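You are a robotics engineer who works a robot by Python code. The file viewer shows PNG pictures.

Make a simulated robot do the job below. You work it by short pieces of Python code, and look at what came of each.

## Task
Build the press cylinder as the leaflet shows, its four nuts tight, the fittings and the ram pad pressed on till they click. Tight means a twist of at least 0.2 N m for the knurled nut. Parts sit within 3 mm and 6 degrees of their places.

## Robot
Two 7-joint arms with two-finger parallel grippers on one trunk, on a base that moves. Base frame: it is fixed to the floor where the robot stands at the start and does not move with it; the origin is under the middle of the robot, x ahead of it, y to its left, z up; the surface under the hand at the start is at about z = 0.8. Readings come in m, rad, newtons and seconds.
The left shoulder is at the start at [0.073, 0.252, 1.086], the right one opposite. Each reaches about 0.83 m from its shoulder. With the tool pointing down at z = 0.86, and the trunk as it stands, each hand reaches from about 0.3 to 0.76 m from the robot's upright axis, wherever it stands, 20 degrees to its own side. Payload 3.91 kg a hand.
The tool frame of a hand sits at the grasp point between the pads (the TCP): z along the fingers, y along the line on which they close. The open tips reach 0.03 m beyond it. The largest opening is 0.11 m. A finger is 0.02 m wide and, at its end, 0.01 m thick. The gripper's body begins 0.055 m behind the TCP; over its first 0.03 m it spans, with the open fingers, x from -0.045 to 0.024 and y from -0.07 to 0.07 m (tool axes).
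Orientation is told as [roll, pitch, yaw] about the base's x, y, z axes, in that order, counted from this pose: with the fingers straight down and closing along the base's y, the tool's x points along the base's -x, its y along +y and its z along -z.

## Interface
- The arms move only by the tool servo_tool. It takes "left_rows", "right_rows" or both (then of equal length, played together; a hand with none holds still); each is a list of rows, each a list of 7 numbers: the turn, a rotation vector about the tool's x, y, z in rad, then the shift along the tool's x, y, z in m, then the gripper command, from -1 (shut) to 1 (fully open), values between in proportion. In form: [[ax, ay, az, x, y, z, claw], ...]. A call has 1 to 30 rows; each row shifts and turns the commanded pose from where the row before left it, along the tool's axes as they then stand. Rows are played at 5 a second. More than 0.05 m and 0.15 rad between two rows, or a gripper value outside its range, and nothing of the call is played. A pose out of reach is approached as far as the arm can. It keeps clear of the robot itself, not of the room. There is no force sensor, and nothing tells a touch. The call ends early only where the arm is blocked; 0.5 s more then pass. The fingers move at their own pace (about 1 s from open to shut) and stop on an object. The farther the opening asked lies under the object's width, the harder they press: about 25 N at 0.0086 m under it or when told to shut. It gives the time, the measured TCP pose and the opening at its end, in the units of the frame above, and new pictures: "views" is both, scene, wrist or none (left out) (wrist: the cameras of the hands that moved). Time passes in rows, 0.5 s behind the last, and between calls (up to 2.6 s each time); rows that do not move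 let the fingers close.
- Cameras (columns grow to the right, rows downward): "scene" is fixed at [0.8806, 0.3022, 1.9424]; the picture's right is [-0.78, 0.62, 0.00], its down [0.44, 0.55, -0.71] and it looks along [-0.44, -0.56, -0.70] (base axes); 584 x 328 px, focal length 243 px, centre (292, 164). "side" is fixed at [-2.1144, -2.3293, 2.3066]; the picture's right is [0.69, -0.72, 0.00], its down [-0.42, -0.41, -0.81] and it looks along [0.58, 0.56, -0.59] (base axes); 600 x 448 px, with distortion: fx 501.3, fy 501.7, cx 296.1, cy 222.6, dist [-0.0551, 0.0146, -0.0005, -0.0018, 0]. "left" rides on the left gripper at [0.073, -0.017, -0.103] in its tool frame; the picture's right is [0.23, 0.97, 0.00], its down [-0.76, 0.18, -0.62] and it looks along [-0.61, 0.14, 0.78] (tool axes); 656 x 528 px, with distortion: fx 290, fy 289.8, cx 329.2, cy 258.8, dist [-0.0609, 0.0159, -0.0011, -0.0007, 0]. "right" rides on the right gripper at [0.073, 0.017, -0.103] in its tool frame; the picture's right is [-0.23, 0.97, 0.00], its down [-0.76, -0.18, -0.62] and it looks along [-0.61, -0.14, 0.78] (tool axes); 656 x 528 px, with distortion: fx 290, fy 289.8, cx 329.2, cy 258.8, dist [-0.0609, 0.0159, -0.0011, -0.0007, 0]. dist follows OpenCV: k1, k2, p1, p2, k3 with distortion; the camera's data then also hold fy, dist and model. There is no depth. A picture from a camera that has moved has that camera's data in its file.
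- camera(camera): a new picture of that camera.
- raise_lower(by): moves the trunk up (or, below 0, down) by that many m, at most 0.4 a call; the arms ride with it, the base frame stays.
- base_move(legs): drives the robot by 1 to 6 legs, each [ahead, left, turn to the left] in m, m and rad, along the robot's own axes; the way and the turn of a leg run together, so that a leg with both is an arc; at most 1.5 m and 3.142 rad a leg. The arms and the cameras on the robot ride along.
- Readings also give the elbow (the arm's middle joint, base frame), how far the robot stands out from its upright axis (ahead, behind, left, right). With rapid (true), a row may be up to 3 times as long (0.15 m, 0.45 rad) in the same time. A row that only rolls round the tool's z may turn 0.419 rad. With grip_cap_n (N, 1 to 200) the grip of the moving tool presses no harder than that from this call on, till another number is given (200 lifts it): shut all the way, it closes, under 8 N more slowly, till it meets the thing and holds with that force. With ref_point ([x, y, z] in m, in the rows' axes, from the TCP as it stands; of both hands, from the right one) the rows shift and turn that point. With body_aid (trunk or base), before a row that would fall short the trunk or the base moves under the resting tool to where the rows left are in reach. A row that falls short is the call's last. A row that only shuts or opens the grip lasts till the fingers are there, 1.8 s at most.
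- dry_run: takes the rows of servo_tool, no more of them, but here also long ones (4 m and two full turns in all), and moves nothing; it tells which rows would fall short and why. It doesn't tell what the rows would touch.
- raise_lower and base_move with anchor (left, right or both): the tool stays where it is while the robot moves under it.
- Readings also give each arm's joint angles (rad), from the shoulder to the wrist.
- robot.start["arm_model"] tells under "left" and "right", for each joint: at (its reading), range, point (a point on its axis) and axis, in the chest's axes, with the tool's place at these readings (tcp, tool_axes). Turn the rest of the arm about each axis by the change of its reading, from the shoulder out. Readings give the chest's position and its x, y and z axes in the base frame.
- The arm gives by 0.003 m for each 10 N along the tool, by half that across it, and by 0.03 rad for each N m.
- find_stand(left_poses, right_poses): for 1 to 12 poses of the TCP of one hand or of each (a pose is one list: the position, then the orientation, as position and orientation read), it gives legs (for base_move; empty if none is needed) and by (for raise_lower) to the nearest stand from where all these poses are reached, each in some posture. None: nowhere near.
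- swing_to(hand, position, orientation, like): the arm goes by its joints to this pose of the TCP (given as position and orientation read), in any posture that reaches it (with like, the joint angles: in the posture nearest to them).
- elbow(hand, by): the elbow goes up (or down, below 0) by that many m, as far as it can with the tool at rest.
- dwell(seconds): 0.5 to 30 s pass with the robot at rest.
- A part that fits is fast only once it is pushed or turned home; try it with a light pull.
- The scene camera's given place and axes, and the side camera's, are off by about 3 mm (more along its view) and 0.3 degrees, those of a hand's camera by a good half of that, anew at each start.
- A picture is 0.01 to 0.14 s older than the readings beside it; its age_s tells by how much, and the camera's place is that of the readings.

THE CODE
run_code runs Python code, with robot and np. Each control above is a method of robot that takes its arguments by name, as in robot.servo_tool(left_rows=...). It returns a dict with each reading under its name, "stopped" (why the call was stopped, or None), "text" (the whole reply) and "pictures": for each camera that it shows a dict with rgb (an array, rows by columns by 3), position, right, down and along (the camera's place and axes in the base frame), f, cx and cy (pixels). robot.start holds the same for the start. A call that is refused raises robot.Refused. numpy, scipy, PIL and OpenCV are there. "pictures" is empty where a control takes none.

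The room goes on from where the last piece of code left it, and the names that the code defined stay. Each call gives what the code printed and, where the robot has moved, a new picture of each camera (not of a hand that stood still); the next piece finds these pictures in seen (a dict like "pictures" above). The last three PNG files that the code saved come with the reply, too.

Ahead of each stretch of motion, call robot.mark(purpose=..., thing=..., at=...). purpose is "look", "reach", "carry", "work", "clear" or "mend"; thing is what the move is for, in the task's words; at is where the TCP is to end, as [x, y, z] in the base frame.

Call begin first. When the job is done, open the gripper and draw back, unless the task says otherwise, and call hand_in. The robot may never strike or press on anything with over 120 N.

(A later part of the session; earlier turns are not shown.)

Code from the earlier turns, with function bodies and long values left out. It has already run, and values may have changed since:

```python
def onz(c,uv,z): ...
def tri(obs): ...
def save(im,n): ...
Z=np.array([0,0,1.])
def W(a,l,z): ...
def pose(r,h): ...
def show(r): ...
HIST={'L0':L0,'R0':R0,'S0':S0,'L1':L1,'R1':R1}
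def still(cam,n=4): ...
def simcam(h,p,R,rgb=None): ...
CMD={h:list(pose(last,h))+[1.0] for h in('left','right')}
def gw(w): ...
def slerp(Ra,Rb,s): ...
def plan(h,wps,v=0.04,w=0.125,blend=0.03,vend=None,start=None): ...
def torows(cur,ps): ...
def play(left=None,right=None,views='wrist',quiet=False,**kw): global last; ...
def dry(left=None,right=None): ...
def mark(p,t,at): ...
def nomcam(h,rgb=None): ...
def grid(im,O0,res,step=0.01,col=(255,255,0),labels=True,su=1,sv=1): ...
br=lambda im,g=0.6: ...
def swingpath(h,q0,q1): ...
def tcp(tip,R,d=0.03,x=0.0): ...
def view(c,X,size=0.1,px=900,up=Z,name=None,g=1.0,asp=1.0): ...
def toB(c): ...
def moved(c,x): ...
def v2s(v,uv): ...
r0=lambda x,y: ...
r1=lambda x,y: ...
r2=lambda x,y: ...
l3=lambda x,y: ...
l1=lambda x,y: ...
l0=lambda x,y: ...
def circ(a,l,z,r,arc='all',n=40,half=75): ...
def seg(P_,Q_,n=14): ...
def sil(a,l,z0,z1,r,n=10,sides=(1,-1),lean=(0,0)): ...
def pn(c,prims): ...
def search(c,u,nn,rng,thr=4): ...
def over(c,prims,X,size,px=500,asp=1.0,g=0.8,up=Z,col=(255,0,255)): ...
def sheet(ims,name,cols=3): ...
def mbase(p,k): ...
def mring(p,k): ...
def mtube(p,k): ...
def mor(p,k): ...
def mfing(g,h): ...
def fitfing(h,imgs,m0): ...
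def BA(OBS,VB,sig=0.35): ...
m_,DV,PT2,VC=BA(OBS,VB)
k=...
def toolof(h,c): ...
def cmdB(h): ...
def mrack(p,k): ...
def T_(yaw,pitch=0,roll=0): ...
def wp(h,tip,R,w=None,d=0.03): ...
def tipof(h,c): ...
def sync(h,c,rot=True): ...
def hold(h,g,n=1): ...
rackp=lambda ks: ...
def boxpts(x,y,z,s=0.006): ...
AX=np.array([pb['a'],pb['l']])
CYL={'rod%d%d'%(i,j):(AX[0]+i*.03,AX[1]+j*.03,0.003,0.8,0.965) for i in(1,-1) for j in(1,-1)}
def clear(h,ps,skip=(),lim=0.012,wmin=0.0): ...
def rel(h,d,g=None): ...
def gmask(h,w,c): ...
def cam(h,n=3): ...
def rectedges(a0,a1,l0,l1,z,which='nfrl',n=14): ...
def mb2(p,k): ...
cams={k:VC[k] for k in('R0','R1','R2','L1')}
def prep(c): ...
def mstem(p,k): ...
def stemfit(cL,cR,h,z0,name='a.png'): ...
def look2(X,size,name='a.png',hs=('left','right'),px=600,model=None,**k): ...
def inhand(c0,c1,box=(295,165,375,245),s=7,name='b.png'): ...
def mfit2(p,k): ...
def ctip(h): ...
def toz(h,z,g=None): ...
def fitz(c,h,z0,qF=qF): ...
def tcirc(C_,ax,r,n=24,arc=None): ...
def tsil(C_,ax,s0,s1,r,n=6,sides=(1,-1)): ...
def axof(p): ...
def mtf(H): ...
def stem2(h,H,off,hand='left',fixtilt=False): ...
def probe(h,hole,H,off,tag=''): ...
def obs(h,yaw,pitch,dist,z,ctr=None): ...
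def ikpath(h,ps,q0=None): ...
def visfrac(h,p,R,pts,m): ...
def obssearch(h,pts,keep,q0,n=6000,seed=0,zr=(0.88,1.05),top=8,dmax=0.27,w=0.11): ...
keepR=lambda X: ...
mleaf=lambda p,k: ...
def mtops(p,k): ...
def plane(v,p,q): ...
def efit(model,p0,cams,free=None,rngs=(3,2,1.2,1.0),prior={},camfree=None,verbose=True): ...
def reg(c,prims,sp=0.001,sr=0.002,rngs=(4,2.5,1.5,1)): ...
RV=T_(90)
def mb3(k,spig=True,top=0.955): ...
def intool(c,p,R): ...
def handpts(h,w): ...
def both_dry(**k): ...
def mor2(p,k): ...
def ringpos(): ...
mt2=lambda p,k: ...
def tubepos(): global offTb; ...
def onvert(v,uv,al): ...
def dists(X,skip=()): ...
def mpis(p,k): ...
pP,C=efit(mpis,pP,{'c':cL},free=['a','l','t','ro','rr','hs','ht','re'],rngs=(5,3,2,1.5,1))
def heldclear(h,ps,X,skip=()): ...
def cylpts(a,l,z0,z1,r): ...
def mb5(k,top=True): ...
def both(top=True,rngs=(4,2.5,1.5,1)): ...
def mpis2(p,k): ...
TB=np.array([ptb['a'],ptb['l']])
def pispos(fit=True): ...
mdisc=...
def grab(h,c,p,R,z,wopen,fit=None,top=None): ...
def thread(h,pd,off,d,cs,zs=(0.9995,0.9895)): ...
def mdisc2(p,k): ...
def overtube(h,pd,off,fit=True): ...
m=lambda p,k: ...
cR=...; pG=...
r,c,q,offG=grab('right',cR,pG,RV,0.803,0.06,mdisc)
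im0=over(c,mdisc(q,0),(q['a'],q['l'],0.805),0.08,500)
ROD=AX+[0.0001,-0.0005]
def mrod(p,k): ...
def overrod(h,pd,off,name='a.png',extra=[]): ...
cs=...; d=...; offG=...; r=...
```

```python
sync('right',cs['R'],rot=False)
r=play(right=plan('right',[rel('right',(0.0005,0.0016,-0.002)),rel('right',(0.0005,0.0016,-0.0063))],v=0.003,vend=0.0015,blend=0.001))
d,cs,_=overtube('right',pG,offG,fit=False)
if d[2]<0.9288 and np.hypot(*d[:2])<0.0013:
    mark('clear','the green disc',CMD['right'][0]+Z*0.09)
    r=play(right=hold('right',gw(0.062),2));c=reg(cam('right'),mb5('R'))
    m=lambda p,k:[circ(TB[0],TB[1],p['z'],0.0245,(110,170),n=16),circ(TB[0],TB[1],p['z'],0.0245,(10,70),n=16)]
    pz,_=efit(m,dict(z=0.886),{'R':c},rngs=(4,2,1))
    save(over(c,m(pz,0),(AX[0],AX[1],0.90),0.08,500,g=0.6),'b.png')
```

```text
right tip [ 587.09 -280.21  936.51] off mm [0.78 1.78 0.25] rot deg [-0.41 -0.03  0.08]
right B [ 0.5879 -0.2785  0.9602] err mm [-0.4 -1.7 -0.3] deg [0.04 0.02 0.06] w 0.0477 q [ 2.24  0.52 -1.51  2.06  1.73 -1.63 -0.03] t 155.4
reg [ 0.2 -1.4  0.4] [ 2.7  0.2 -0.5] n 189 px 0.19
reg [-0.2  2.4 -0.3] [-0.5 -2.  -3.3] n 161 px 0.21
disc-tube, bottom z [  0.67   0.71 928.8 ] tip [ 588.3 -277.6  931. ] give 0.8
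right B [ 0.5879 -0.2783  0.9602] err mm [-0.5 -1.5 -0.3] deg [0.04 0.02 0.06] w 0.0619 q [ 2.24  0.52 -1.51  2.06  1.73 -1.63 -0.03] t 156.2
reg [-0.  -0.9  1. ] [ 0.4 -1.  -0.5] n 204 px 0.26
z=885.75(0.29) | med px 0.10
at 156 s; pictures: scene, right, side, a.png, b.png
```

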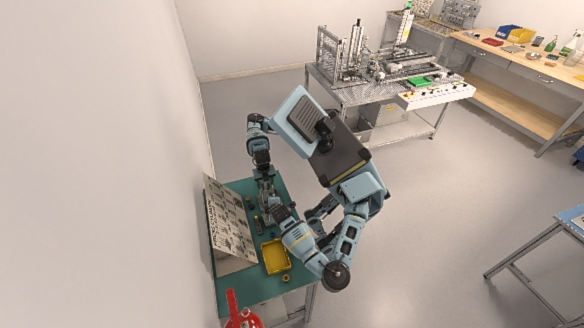

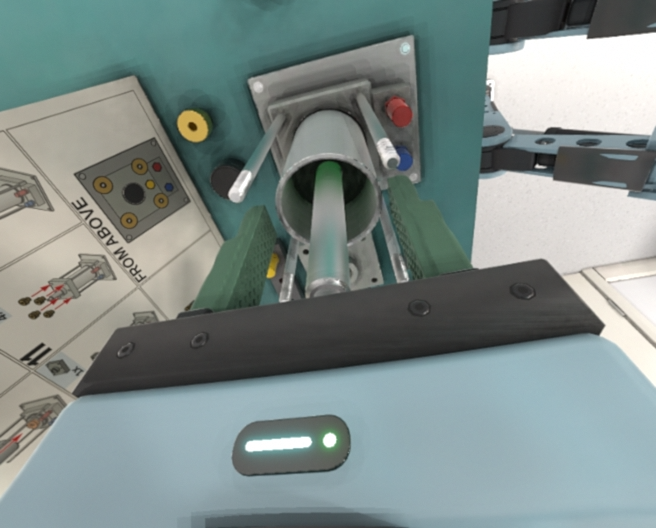

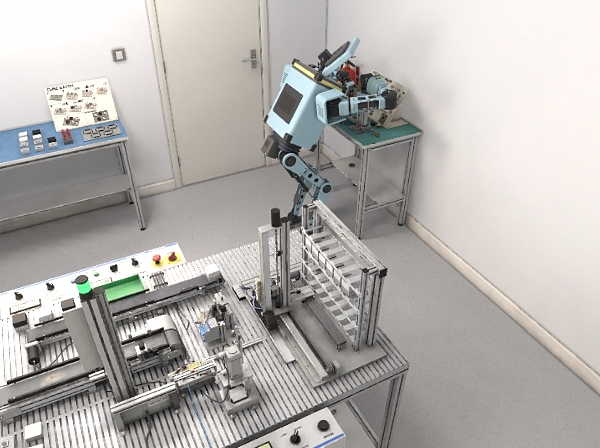

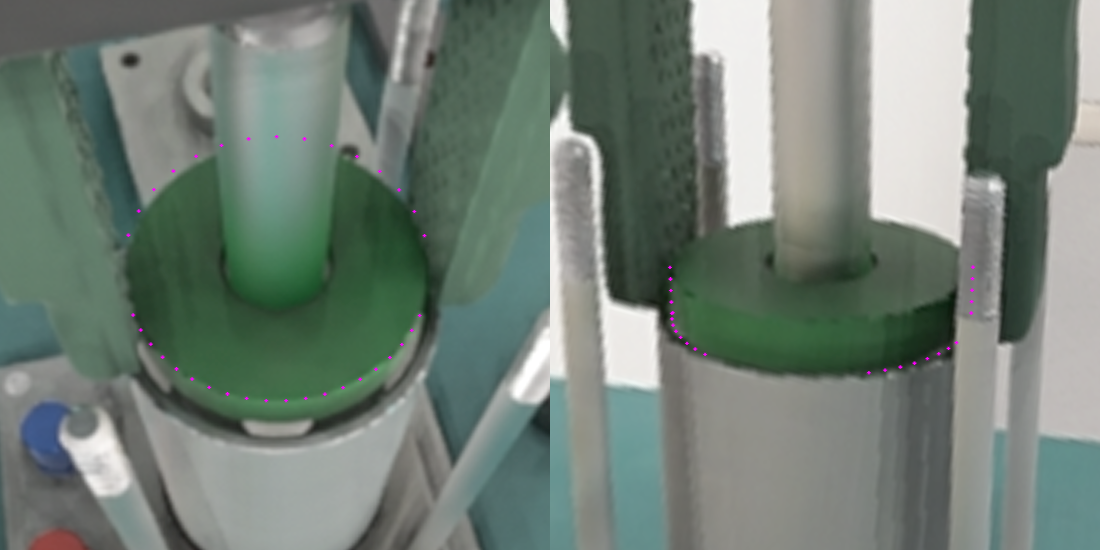

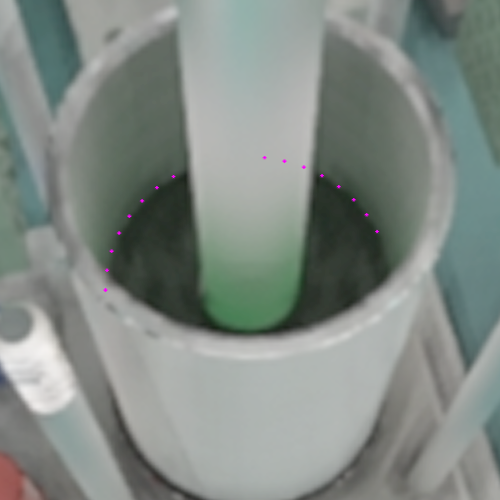

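```python
sync('right',c,rot=False)
sp0=onz(VC['R1'],r1(1130,462),0.835);print(sp0,tri([(VC['R1'],r1(1130,462)),(VC['R0'],r0(277,455)),(VC['L1'],l1(1067,587))]))
ps=plan('right',[rel('right',(0,0,0.092)),wp('right',(0.602,-0.385,1.02),RV,0.05),wp('right',(0.603,-0.394,0.93),RV,0.042),wp('right',(0.603,-0.394,0.852),RV,0.042)],v=0.04,vend=0.008,blend=0.016)
if both_dry(right=ps,skip=('tubeIn',)):
    mark('reach','the spring',ps[-1][0]);r=play(right=ps);cR=cam('right');cL=cam('left')
    sheet([over(cR,[circ(0.603,-0.394,0.835,0.013),circ(0.603,-0.394,0.80,0.013)],(0.603,-0.394,0.82),0.08,600),over(L7_:=HIST['L7'],[circ(0.603,-0.394,0.835,0.013),circ(0.603,-0.394,0.80,0.013)],(0.603,-0.394,0.82),0.08,600)],'a.png',2)
```

```text
right tip [ 588.16 -277.29  931.45] off mm [ 0.21  0.45 -1.  ] rot deg [-0.24  0.11  0.08]
[ 0.5998 -0.3952  0.835 ] (array([ 0.603 , -0.3923,  0.8288]), [array([0.3, 0.3]), array([ 0. , -0.5]), array([-0.3,  0.3])])
near: {}
dry 12 every row is in reach
right B [ 0.6005 -0.3939  0.8802] err mm [-2.7 -0.4 -0.8] deg [0.15 0.02 0.06] w 0.043 q [ 2.05  0.87 -1.56  2.16  1.52 -1.57 -0.29] t 159.0
at 159 s; pictures: scene, right, side, a.png
```

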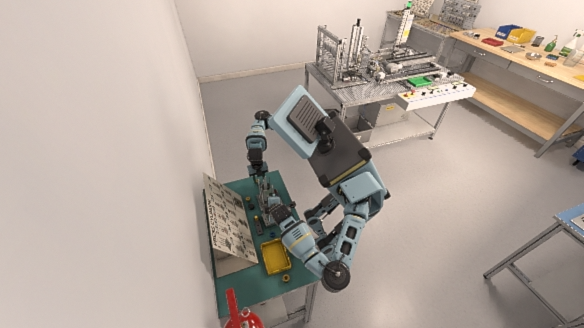

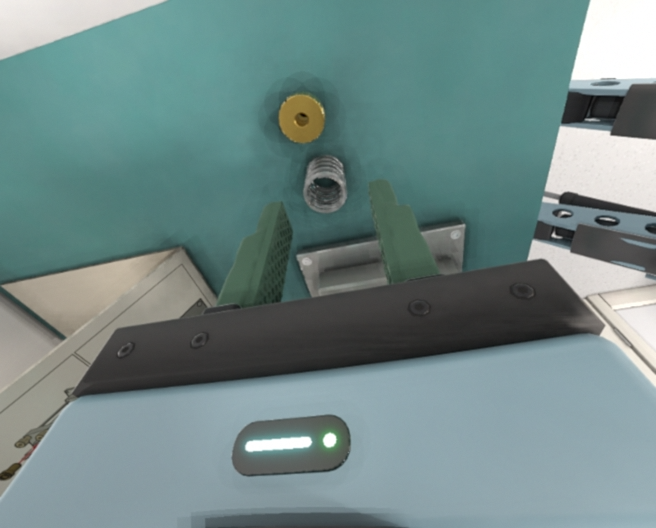

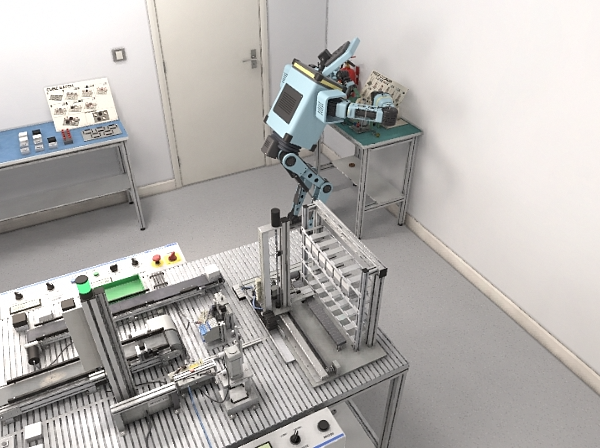

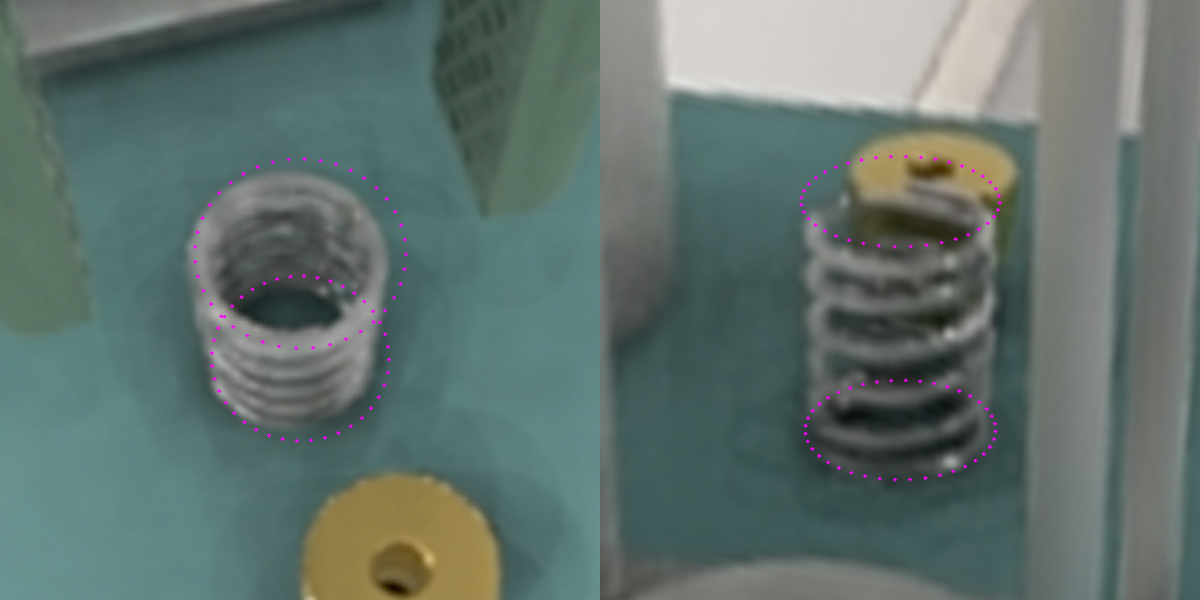

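```python
v=view(cR,np.array((0.603,-0.394,0.82)),0.08,600);s0=onz(v,(287,262),0.830);print(s0)
def mspr(p,k):
    a,l,z=p['a'],p['l'],p['z'];return [circ(a,l,z,p['ro'],'far',half=90),sil(a,l,z-0.028,z-0.002,p['ro'],n=14),circ(a,l,z-p['t']+0.001,p['ro'],'near',half=60)]
pS,_=efit(mspr,dict(a=s0[0],l=s0[1],z=0.830,ro=0.012,t=0.0305),{'c':cR},free=['a','l','ro'],rngs=(2,1.5,1))
im0=over(cR,mspr(pS,0),(0.603,-0.394,0.82),0.07,450)
r,c,q,offS=grab('right',cR,pS,RV,0.813,0.038,mspr,top=('spring',))
im1=over(c,mspr(q,0),(0.603,-0.394,0.82),0.07,450);del CYL['spring']
if 0.02<r['right_grip_width']<0.027:
    ta=ROD-offS[:2]
    ps=plan('right',[rel('right',(0,0,0.06)),wp('right',(0.60,-0.37,1.04),RV),wp('right',(*ta,1.047),RV),wp('right',(*ta,1.028),RV)],v=0.045,vend=0.004,blend=0.018)
    if both_dry(right=ps,wmin={'right':0.024}):
        mark('carry','the spring',ps[-1][0]);r=play(right=ps)
        cs=both();t=tipof('right',cs['R'])[0];g=t+offS;print(t,(g[:2]-ROD)*1e3)
        sheet([im0,im1]+[over(cs[k],mspr(dict(q,a=g[0],l=g[1],z=g[2]),k),(AX[0],AX[1],1.015),0.08,450) for k in cs],'a.png',4)
```

```text
[ 0.6016 -0.3928  0.83  ]
a=601.67(0.04) l=-392.28(0.05) ro=12.54(0.03) | med px 0.13
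right tip [ 599.38 -393.6   850.69] off mm [3.75 0.1  0.31] rot deg [-0.37 -0.05  0.05]
near: {}
right B [ 0.6047 -0.3942  0.8422] err mm [-0.7 -2.  -1.1] deg [ 0.26 -0.29  0.11] w 0.0236 q [ 2.01  0.86 -1.62  2.14  1.44 -1.5  -0.3 ] t 161.0
a=603.61(0.12) l=-391.90(0.06) | med px 0.16
tip [ 603.7 -393.6  813. ] off [-0.06  1.68 17.02]
near: {}
dry 12 every row is in reach
right B [ 0.5915 -0.2811  1.0578] err mm [-0.5 -1.6 -0.5] deg [-0.08 -0.01  0.17] w 0.0236 q [ 2.44  0.5  -1.45  1.94  1.95 -1.73 -0.09] t 163.7
reg [-1.   0.4  1.1] [-1.1 -1.1 -0.6] n 227 px 0.20
reg [-0.3  2.7  0.5] [ 0.2 -1.3 -2.9] n 173 px 0.16
[ 0.5926 -0.2801  1.0275] [ 4.4196 -0.445 ]
at 164 s; pictures: scene, right, side, a.png
```

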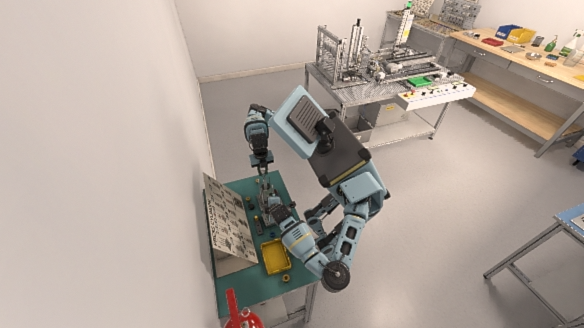

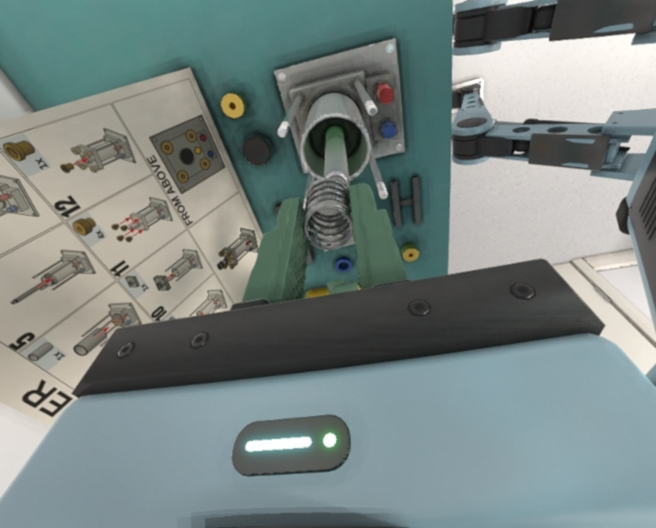

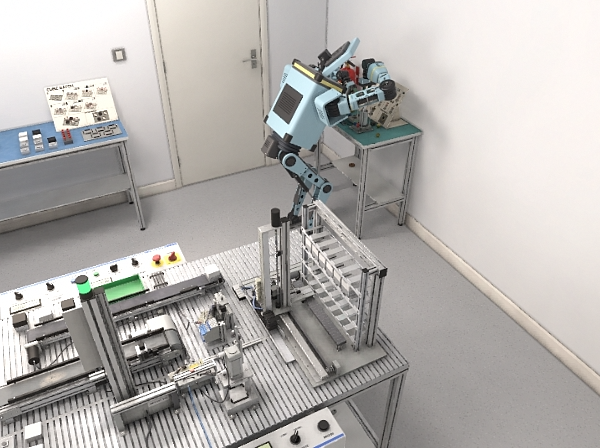

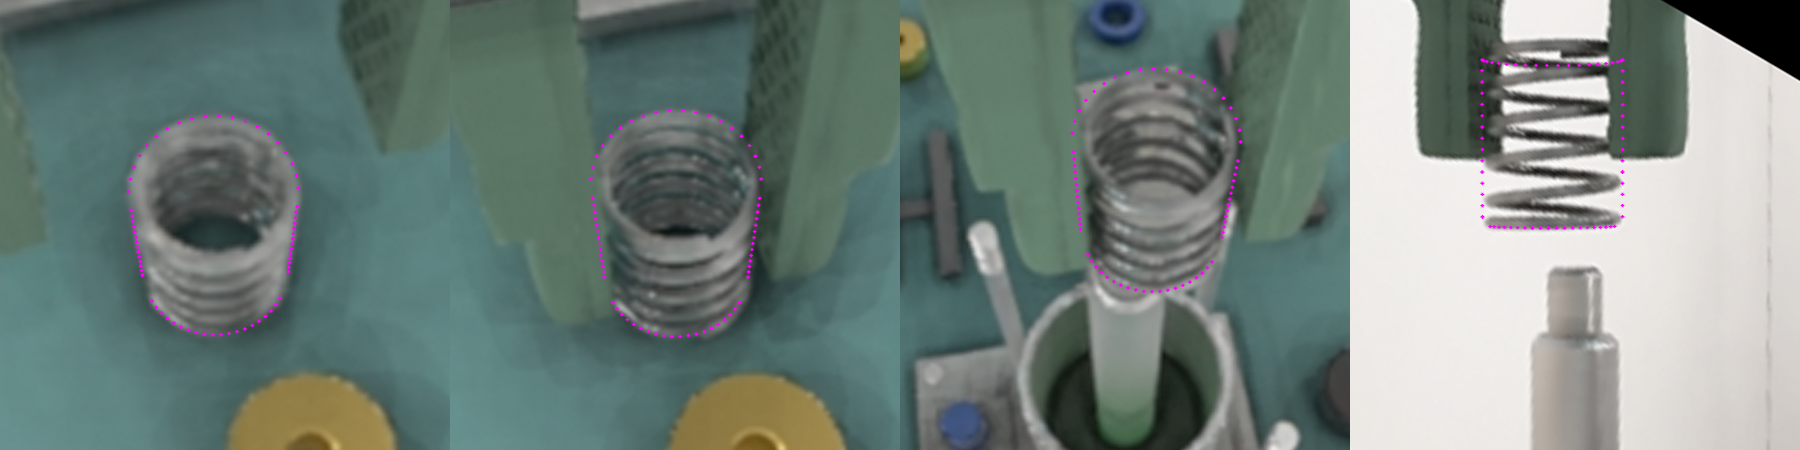

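```python
sync('right',cs['R'],rot=False);ta=ROD-offS[:2]
r=play(right=plan('right',[wp('right',(*ta,1.0235),RV),wp('right',(*ta,1.012),RV)],v=0.006,vend=0.002,blend=0.002))
cs=both();t=tipof('right',cs['R'])[0];g=t+offS;print(t,(g[:2]-ROD)*1e3)
ims=[over(cs['L'],mspr(dict(q,a=g[0],l=g[1],z=g[2]),k),(AX[0],AX[1],1.0),0.08,450)]
if np.hypot(*(g[:2]-ROD))<0.0018:
    sync('right',cs['R'],rot=False)
    r=play(right=plan('right',[wp('right',(*ta,1.010),RV),wp('right',(*ta,1.0),RV)],v=0.005,vend=0.003,blend=0.001))
    cs=both();t=tipof('right',cs['R'])[0];print(t,ctip('right'));ims+=[over(cs['L'],[],(AX[0],AX[1],1.0),0.08,450)]
    if t[2]<1.0015:
        sync('right',cs['R'],rot=False)
        r=play(right=plan('right',[wp('right',(*ta,0.9325),RV)],v=0.02,vend=0.003))
        cs=both();t=tipof('right',cs['R'])[0];print(t,ctip('right'));ims+=[over(cs['L'],[],(AX[0],AX[1],0.94),0.08,450)]
sheet(ims,'a.png',3)
```

```text
right tip [ 592.65 -280.1  1027.48] off mm [-0.67  0.55  0.83] rot deg [-0.03 -0.01  0.02]
right B [ 0.5868 -0.2798  1.0427] err mm [-0.8 -0.6 -0.1] deg [-0.08 -0.01  0.17] w 0.0236 q [ 2.42  0.5  -1.46  1.98  1.93 -1.7  -0.07] t 165.0
reg [1.  0.  0.2] [-0.4 -0.2 -1.9] n 217 px 0.19
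reg [-0.2  2.6  0.7] [ 0.5 -1.3 -2.9] n 174 px 0.17
[ 0.5863 -0.2794  1.013 ] [-1.9662  0.2533]
at 165 s; pictures: scene, right, side, a.png
```

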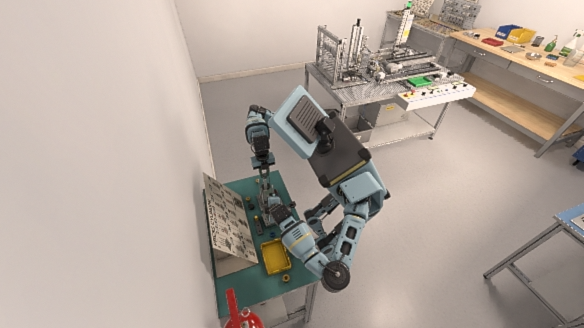

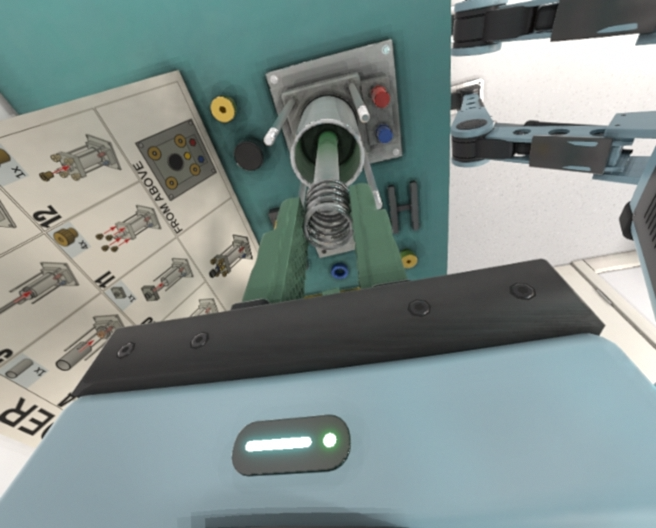

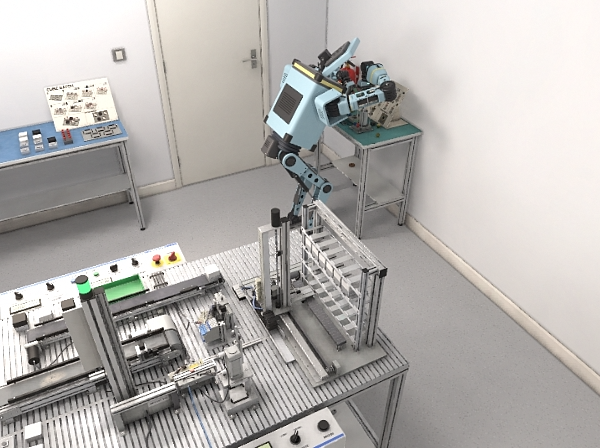

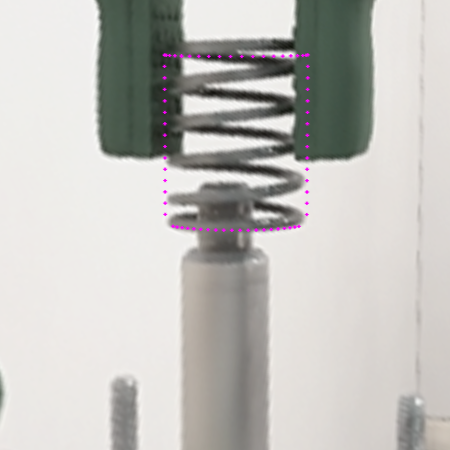

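```python
sync('right',cs['R'],rot=False);ims=[]
r=play(right=plan('right',[rel('right',(0.0014,-0.0002,-0.0015)),rel('right',(0.0014,-0.0002,-0.012))],v=0.004,vend=0.003,blend=0.001))
cs=both();t=tipof('right',cs['R'])[0];print(t,ctip('right'),((t+offS)[:2]-ROD)*1e3);ims+=[over(cs['L'],[],(AX[0],AX[1],1.0),0.08,450)]
if t[2]<1.0025:
    sync('right',cs['R'],rot=False)
    r=play(right=plan('right',[wp('right',(*ta,0.9325),RV)],v=0.02,vend=0.003))
    cs=both();t=tipof('right',cs['R'])[0];print(t,ctip('right'));ims+=[over(cs['L'],[],(AX[0],AX[1],0.94),0.08,450)]
    if abs(t[2]-0.9325)<0.002:
        mark('clear','the spring',CMD['right'][0]+Z*0.09)
        r=play(right=hold('right',gw(0.045),2));c=reg(cam('right'),mb5('R'))
        ims+=[over(c,[circ(ROD[0],ROD[1],0.8857+0.034,0.012)],(AX[0],AX[1],0.915),0.08,450,g=0.6)]
sheet(ims,'a.png',3)
```

```text
right tip [ 586.26 -279.41 1013.04] off mm [ 1.3   0.29 -0.21] rot deg [0.01 0.03 0.11]
right B [ 0.5887 -0.2809  1.0297] err mm [-0.2 -1.6 -1.1] deg [-0.08 -0.01  0.17] w 0.0236 q [ 2.4   0.51 -1.47  1.99  1.9  -1.69 -0.07] t 166.4
reg [ 0.4 -1.3  0.3] [ 1.  -1.4 -1.2] n 211 px 0.18
reg [-0.4  2.6  0.8] [ 0.8 -1.1 -2.4] n 171 px 0.18
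[ 0.5879 -0.2801  1.0006] [ 0.5877 -0.2798  1.001 ] [-0.3391 -0.4184]
right tip [ 587.89 -280.08 1000.6 ] off mm [1.07 0.76 0.23] rot deg [-0.1   0.01  0.02]
right B [ 0.59   -0.2808  0.963 ] err mm [ 0.7 -1.9  0.3] deg [-0.08 -0.01  0.17] w 0.0236 q [ 2.3   0.52 -1.56  2.06  1.76 -1.59 -0.04] t 168.3
reg [0.  1.3 1.4] [-1.3 -1.  -2.6] n 187 px 0.23
reg [-0.5  2.6  0.8] [ 0.8 -1.4 -1.9] n 159 px 0.18
[ 0.5891 -0.28    0.9343] [ 0.5883 -0.2799  0.9325]
right B [ 0.5899 -0.2807  0.963 ] err mm [ 0.6 -1.8  0.3] deg [-0.08 -0.01  0.17] w 0.0446 q [ 2.3   0.52 -1.56  2.06  1.76 -1.59 -0.04] t 169.0
reg [0.2 0.8 0.9] [ 0.3 -0.6 -1.9] n 180 px 0.21
at 169 s; pictures: scene, right, side, a.png
```

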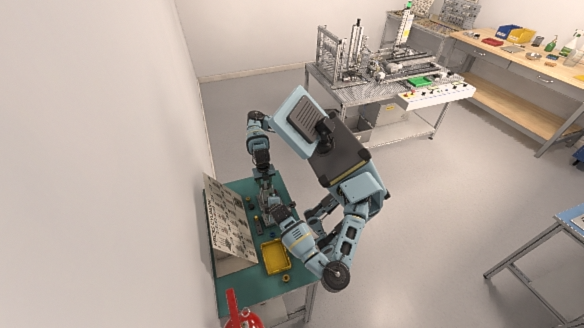

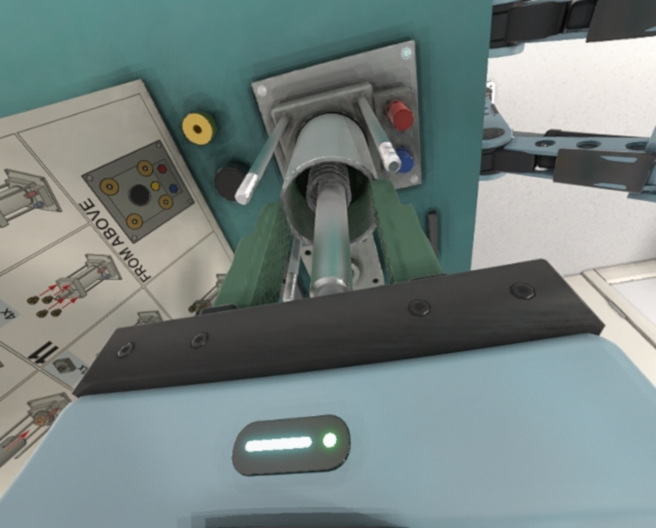

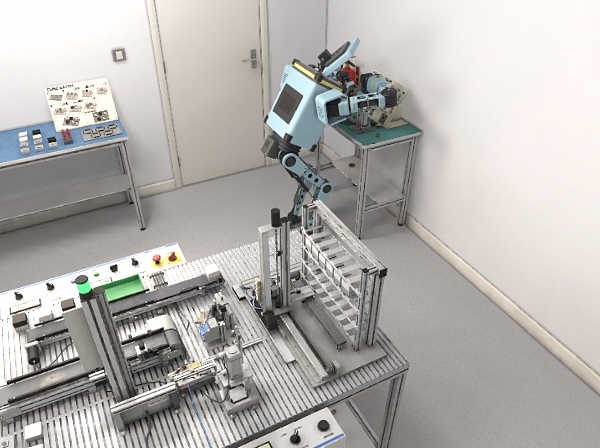

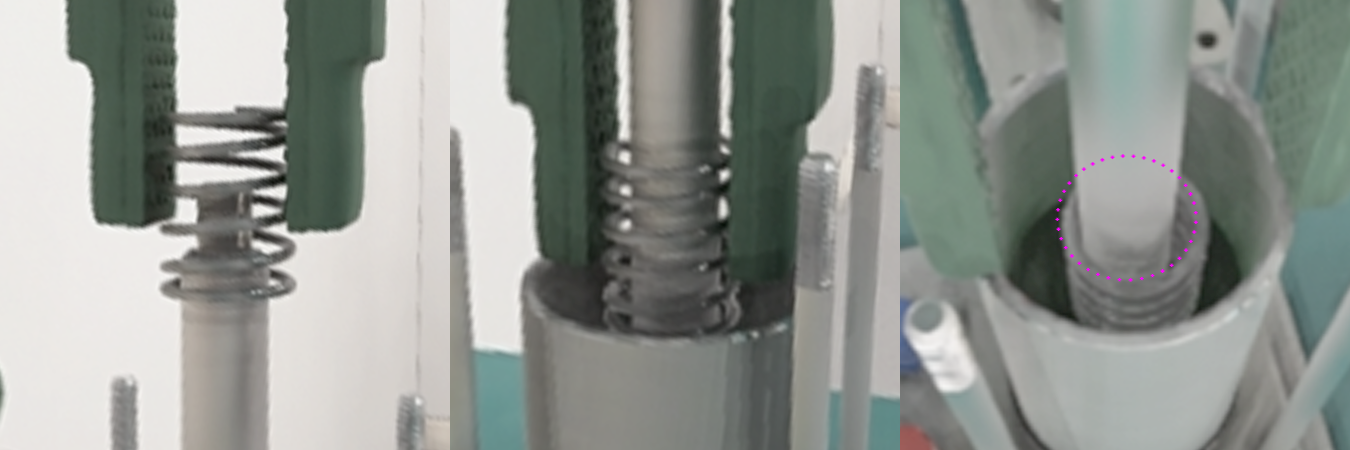

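```python
cRs=c;cL=reg(cam('left'),mb5('L'))
def capX(p,x,y,z):
    t=p['th']*20;return np.array([p['a']+x*np.cos(t)-y*np.sin(t),p['l']+x*np.sin(t)+y*np.cos(t),p['z']+z])
def mcap(p,k,boss=True,bottom=True):
    w=p['w'];out=[circ(*capX(p,i*.03,j*.03,0),p['rh'],n=12) for i in(1,-1) for j in(1,-1)]+[circ(*capX(p,p['xp'],0,0),p['rp'],n=12)]
    cor=[(w,w),(w,-w),(-w,-w),(-w,w)]
    for i in range(4):
        A,Bq=cor[i],cor[(i+1)%4];out.append(seg(capX(p,*A,0),capX(p,*Bq,0),12))
    if boss: out+=[circ(p['a'],p['l'],p['z']+p['hb'],p['rb']),circ(p['a'],p['l'],p['z']+p['hb'],p['ri'],'near',half=80)]
    if bottom:
        def bot(c):
            S=[]
            for i in range(4):
                A,Bq=capX(p,*cor[i],-p['t']),capX(p,*cor[(i+1)%4],-p['t']);m=(A+Bq)/2;n=m[:2]-[p['a'],p['l']];n/=np.linalg.norm(n)
                S.append(((c['position'][:2]-m[:2])@n,A,Bq))
            _,A,Bq=max(S,key=lambda s:round(s[0],2));return seg(A,Bq,12)(c)
        out.append(bot)
    return out
pC=dict(a=0.6034,l=-0.1497,z=0.8256,th=np.radians(4.3)/20,w=0.039,rh=0.0036,xp=0.029,rp=0.004,hb=0.012,rb=0.017,ri=0.011,t=0.02)
cams={'L':cL,'L1':dict(VC['L1'],mask=None),'R2':dict(VC['R2'],mask=None),'L0':dict(VC['L0'],mask=None),'L5':dict(C['c'] if False else cams.get('L5'))}
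cams.pop('L5')
pC,C=efit(mcap,pC,cams,rngs=(3,2,1.5,1),camfree=(0.0003,0.0005));print('yaw',np.degrees(pC['th']*20))
sheet([over(C[k],mcap(pC,k),(0.603,-0.15,0.82),0.13,600) for k in('L','R2')],'a.png',2)
```

```text
reg [-0.2  2.7  0.6] [ 0.5 -2.  -3.5] n 161 px 0.21
a=603.65(0.20) l=-149.15(0.21) z=825.63(0.26) th=3.58(0.04) w=38.87(0.04) rh=3.46(0.03) xp=28.99(0.09) rp=3.98(0.07) hb=11.83(0.08) rb=16.83(0.03) ri=11.68(0.06) t=19.54(0.18) | med px 0.13
yaw 4.097912297008204
at 169 s; pictures: a.png
```

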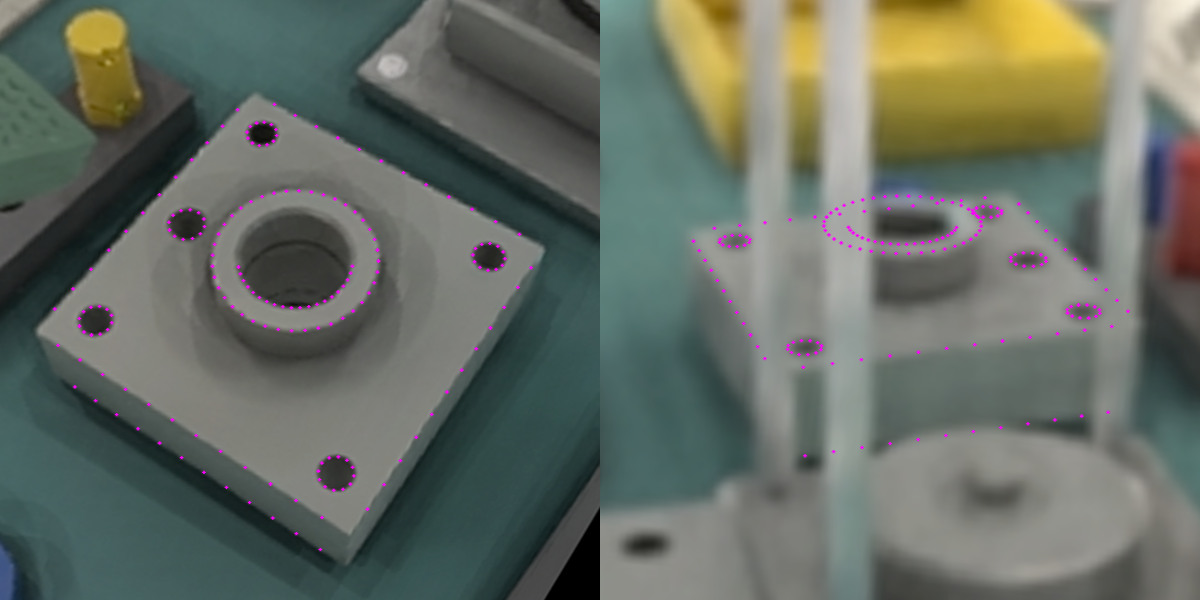

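```python
sync('right',cRs,rot=False);sync('left',cL,rot=False)
tipRO2,RRO2=np.array([0.58,-0.388,0.965]),T_(90,56);RC=T_(4.1)
psR=plan('right',[rel('right',(0,0,0.092)),wp('right',(0.583,-0.35,1.015),T_(90,20),0.07),wp('right',tipRO2,RRO2,0.11)],v=0.035,vend=0.012,blend=0.012)
psL=plan('left',[wp('left',(pC['a'],pC['l']+0.005,0.895),T_(3,2,-8),0.098),wp('left',(pC['a'],pC['l'],0.85),RC,0.096)],v=0.03,vend=0.008,blend=0.02)
if both_dry(left=psL,right=psR,skip=('tubeIn',),lim=-0.001):
    mark('reach','the cap',psL[-1][0]);r=play(left=psL,right=psR)
    cR=reg(cam('right'),mb5('R'));sync('right',cR,rot=False);cL=cam('left')
    p,_=efit(mcap,pC,{'L':cL},free=['a','l','z','th'],rngs=(5,3,2,1),prior=dict(z=0.001));pC1=p;print(np.degrees(p['th']*20))
    save(over(cL,mcap(p,0),(p['a'],p['l'],0.82),0.14,600),'a.png')
```

```text
right tip [ 589.17 -280.12  934.01] off mm [ 0.13  1.23 -1.29] rot deg [-0.11  0.01 -0.01]
left tip [ 611.96 -150.19  944.33] off mm [ 0.76 -2.94 -0.74] rot deg [ 0.11  0.08 -0.06]
near: {}
near: {}
dry 13 every row is in reach
left B [ 0.6035 -0.1515  0.8789] err mm [-0.9  0.6 -0.4] deg [ 0.05 -0.21 -0.09] w 0.0963 q [ 2.08  0.38 -1.59  1.95 -1.61  1.55 -1.49] t 171.9
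right B [ 0.5811 -0.4112  0.9799] err mm [ 1.   0.4 -0.6] deg [-0.05 -0.27 -0.13] w 0.1079 q [ 1.81  1.36 -1.24  2.17  2.31 -1.   -1.  ] t 171.9
reg [ 1.5 -0.3 -1. ] [1.1 0.1 0.4] n 190 px 0.32
right tip [ 580.46 -387.3   963.01] off mm [-0.33  0.53  0.7 ] rot deg [-0.12  0.08 -0.04]
a=604.18(0.04) l=-150.13(0.03) z=824.55(0.08) th=3.60(0.04) | med px 0.13
4.11979699007441
at 172 s; pictures: scene, right, left, side, a.png
```

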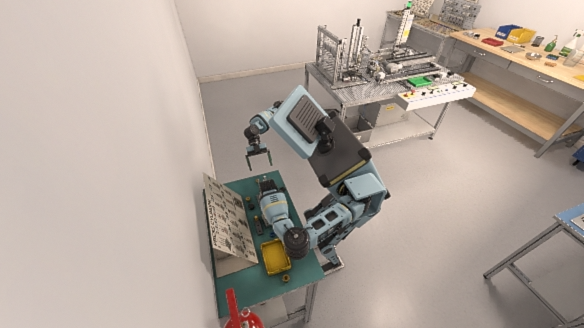

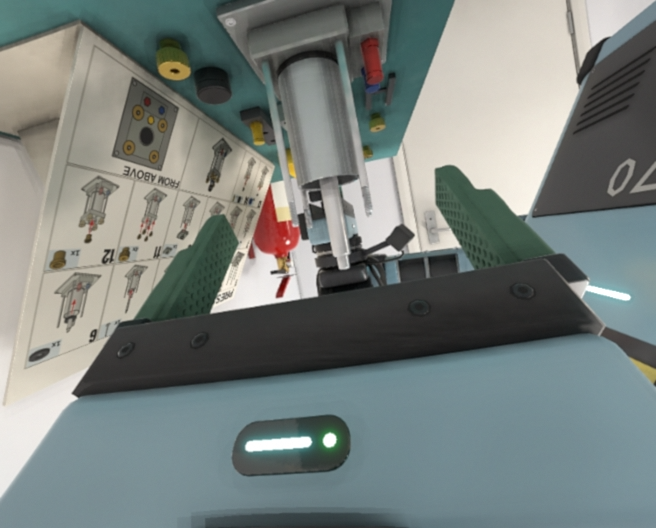

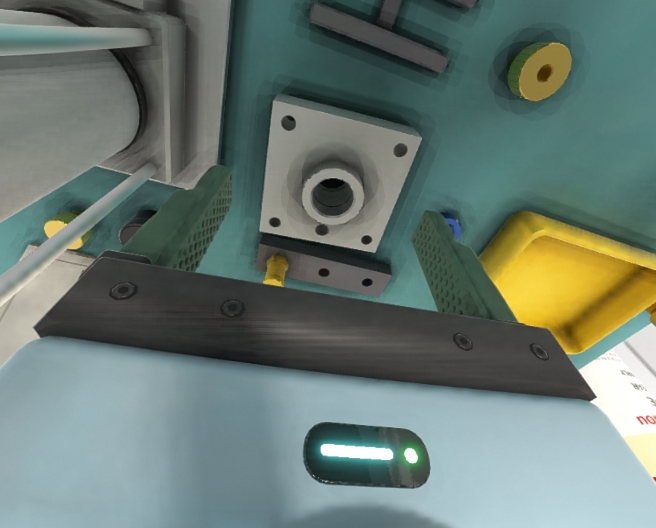

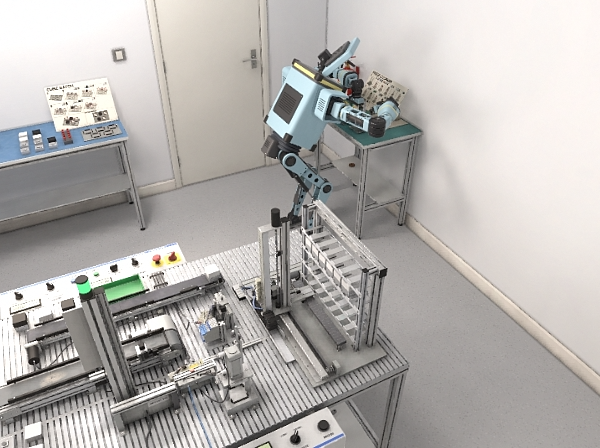

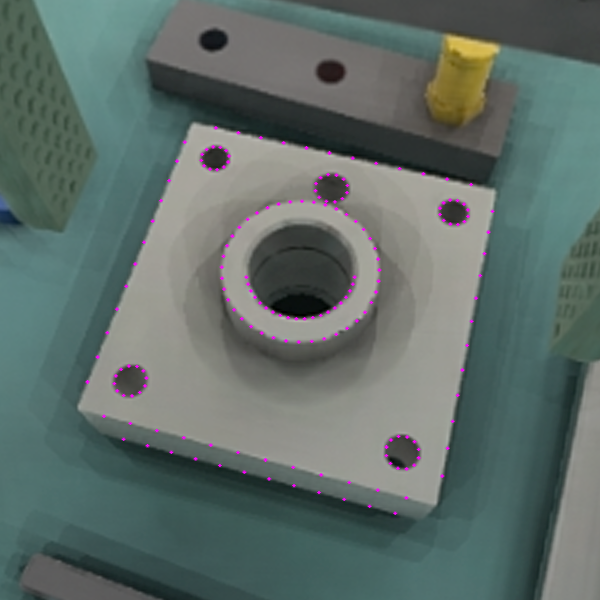

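```python
import inspect
from PIL import Image
Image.fromarray(np.clip(cL['rgb'],0,255).astype(np.uint8)).resize((1312,1056),Image.LANCZOS).save('cl.png')
```

```text
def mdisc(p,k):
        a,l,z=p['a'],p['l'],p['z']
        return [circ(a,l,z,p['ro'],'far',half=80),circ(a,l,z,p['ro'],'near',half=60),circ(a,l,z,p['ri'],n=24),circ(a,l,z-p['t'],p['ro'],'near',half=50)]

at 172 s; pictures: cl.png
```

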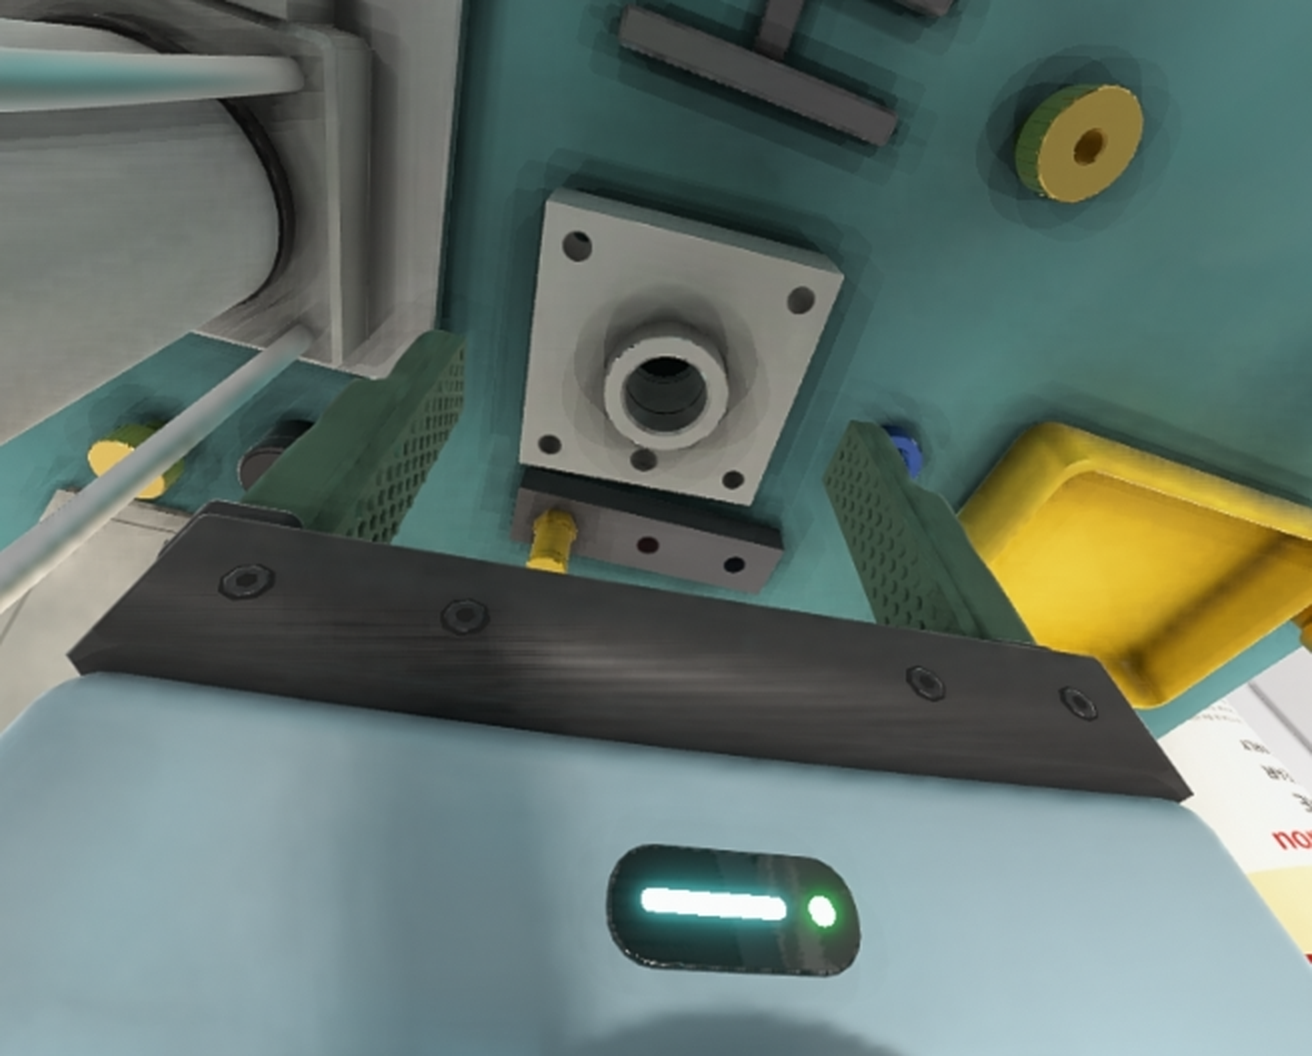

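```python
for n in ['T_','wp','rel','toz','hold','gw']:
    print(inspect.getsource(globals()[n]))
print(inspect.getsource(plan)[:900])
mark('reach','cap',W(pC1['a'],pC1['l'],0.8125+0.03))
r,cG,qG,offC=grab('left',cL,pC1,RC,0.8125,0.092,mcap,top=('cap','boss'))
qG,_=efit(mcap,qG,{'L':cG},free=['a','l','z','th'],rngs=(2,1.5,1))
tG,RG=tipof('left',cG)
print('cap in tool',np.round(1e3*RG.T@(np.array([qG[k] for k in 'alz'])-tG),2),'yaw cap',np.degrees(qG['th']*20),'tool',np.round(RG,4))
sheet([over(cG,mcap(qG,'L'),(qG['a'],qG['l'],qG['z']),0.13,900)],'a.png',1)
```

```text
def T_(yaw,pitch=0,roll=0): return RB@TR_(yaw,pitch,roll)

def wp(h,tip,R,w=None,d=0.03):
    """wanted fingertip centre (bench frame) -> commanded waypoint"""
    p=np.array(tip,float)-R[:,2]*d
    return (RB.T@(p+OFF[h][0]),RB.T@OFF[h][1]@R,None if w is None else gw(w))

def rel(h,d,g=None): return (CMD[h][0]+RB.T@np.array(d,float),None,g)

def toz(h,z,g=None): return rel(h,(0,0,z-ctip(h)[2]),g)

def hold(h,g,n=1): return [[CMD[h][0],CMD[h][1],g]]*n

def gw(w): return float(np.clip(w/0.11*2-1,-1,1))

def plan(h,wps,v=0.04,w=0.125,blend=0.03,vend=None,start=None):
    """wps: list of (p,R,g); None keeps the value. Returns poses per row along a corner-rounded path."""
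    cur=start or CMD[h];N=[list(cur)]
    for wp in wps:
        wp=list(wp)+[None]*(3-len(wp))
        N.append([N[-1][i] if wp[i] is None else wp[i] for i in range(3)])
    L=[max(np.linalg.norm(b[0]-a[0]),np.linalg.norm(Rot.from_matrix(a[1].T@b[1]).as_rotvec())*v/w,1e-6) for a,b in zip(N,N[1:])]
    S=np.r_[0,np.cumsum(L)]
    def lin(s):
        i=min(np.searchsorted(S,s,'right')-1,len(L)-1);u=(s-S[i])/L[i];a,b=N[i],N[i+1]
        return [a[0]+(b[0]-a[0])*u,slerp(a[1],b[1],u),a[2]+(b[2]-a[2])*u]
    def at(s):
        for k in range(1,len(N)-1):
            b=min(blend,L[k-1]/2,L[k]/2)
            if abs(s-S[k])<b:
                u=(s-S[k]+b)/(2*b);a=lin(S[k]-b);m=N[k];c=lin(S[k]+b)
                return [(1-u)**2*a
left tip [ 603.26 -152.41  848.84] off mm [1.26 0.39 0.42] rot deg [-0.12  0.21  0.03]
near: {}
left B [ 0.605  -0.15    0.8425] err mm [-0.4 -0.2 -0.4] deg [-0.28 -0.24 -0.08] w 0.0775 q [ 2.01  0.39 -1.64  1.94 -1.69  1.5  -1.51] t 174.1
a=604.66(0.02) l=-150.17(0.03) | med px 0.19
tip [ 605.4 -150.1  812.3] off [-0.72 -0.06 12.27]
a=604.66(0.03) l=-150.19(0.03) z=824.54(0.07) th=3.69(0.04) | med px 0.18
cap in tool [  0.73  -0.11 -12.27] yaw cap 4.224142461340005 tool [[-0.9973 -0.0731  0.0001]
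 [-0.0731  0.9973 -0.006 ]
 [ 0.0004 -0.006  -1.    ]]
at 174 s; pictures: scene, left, side, a.png
```

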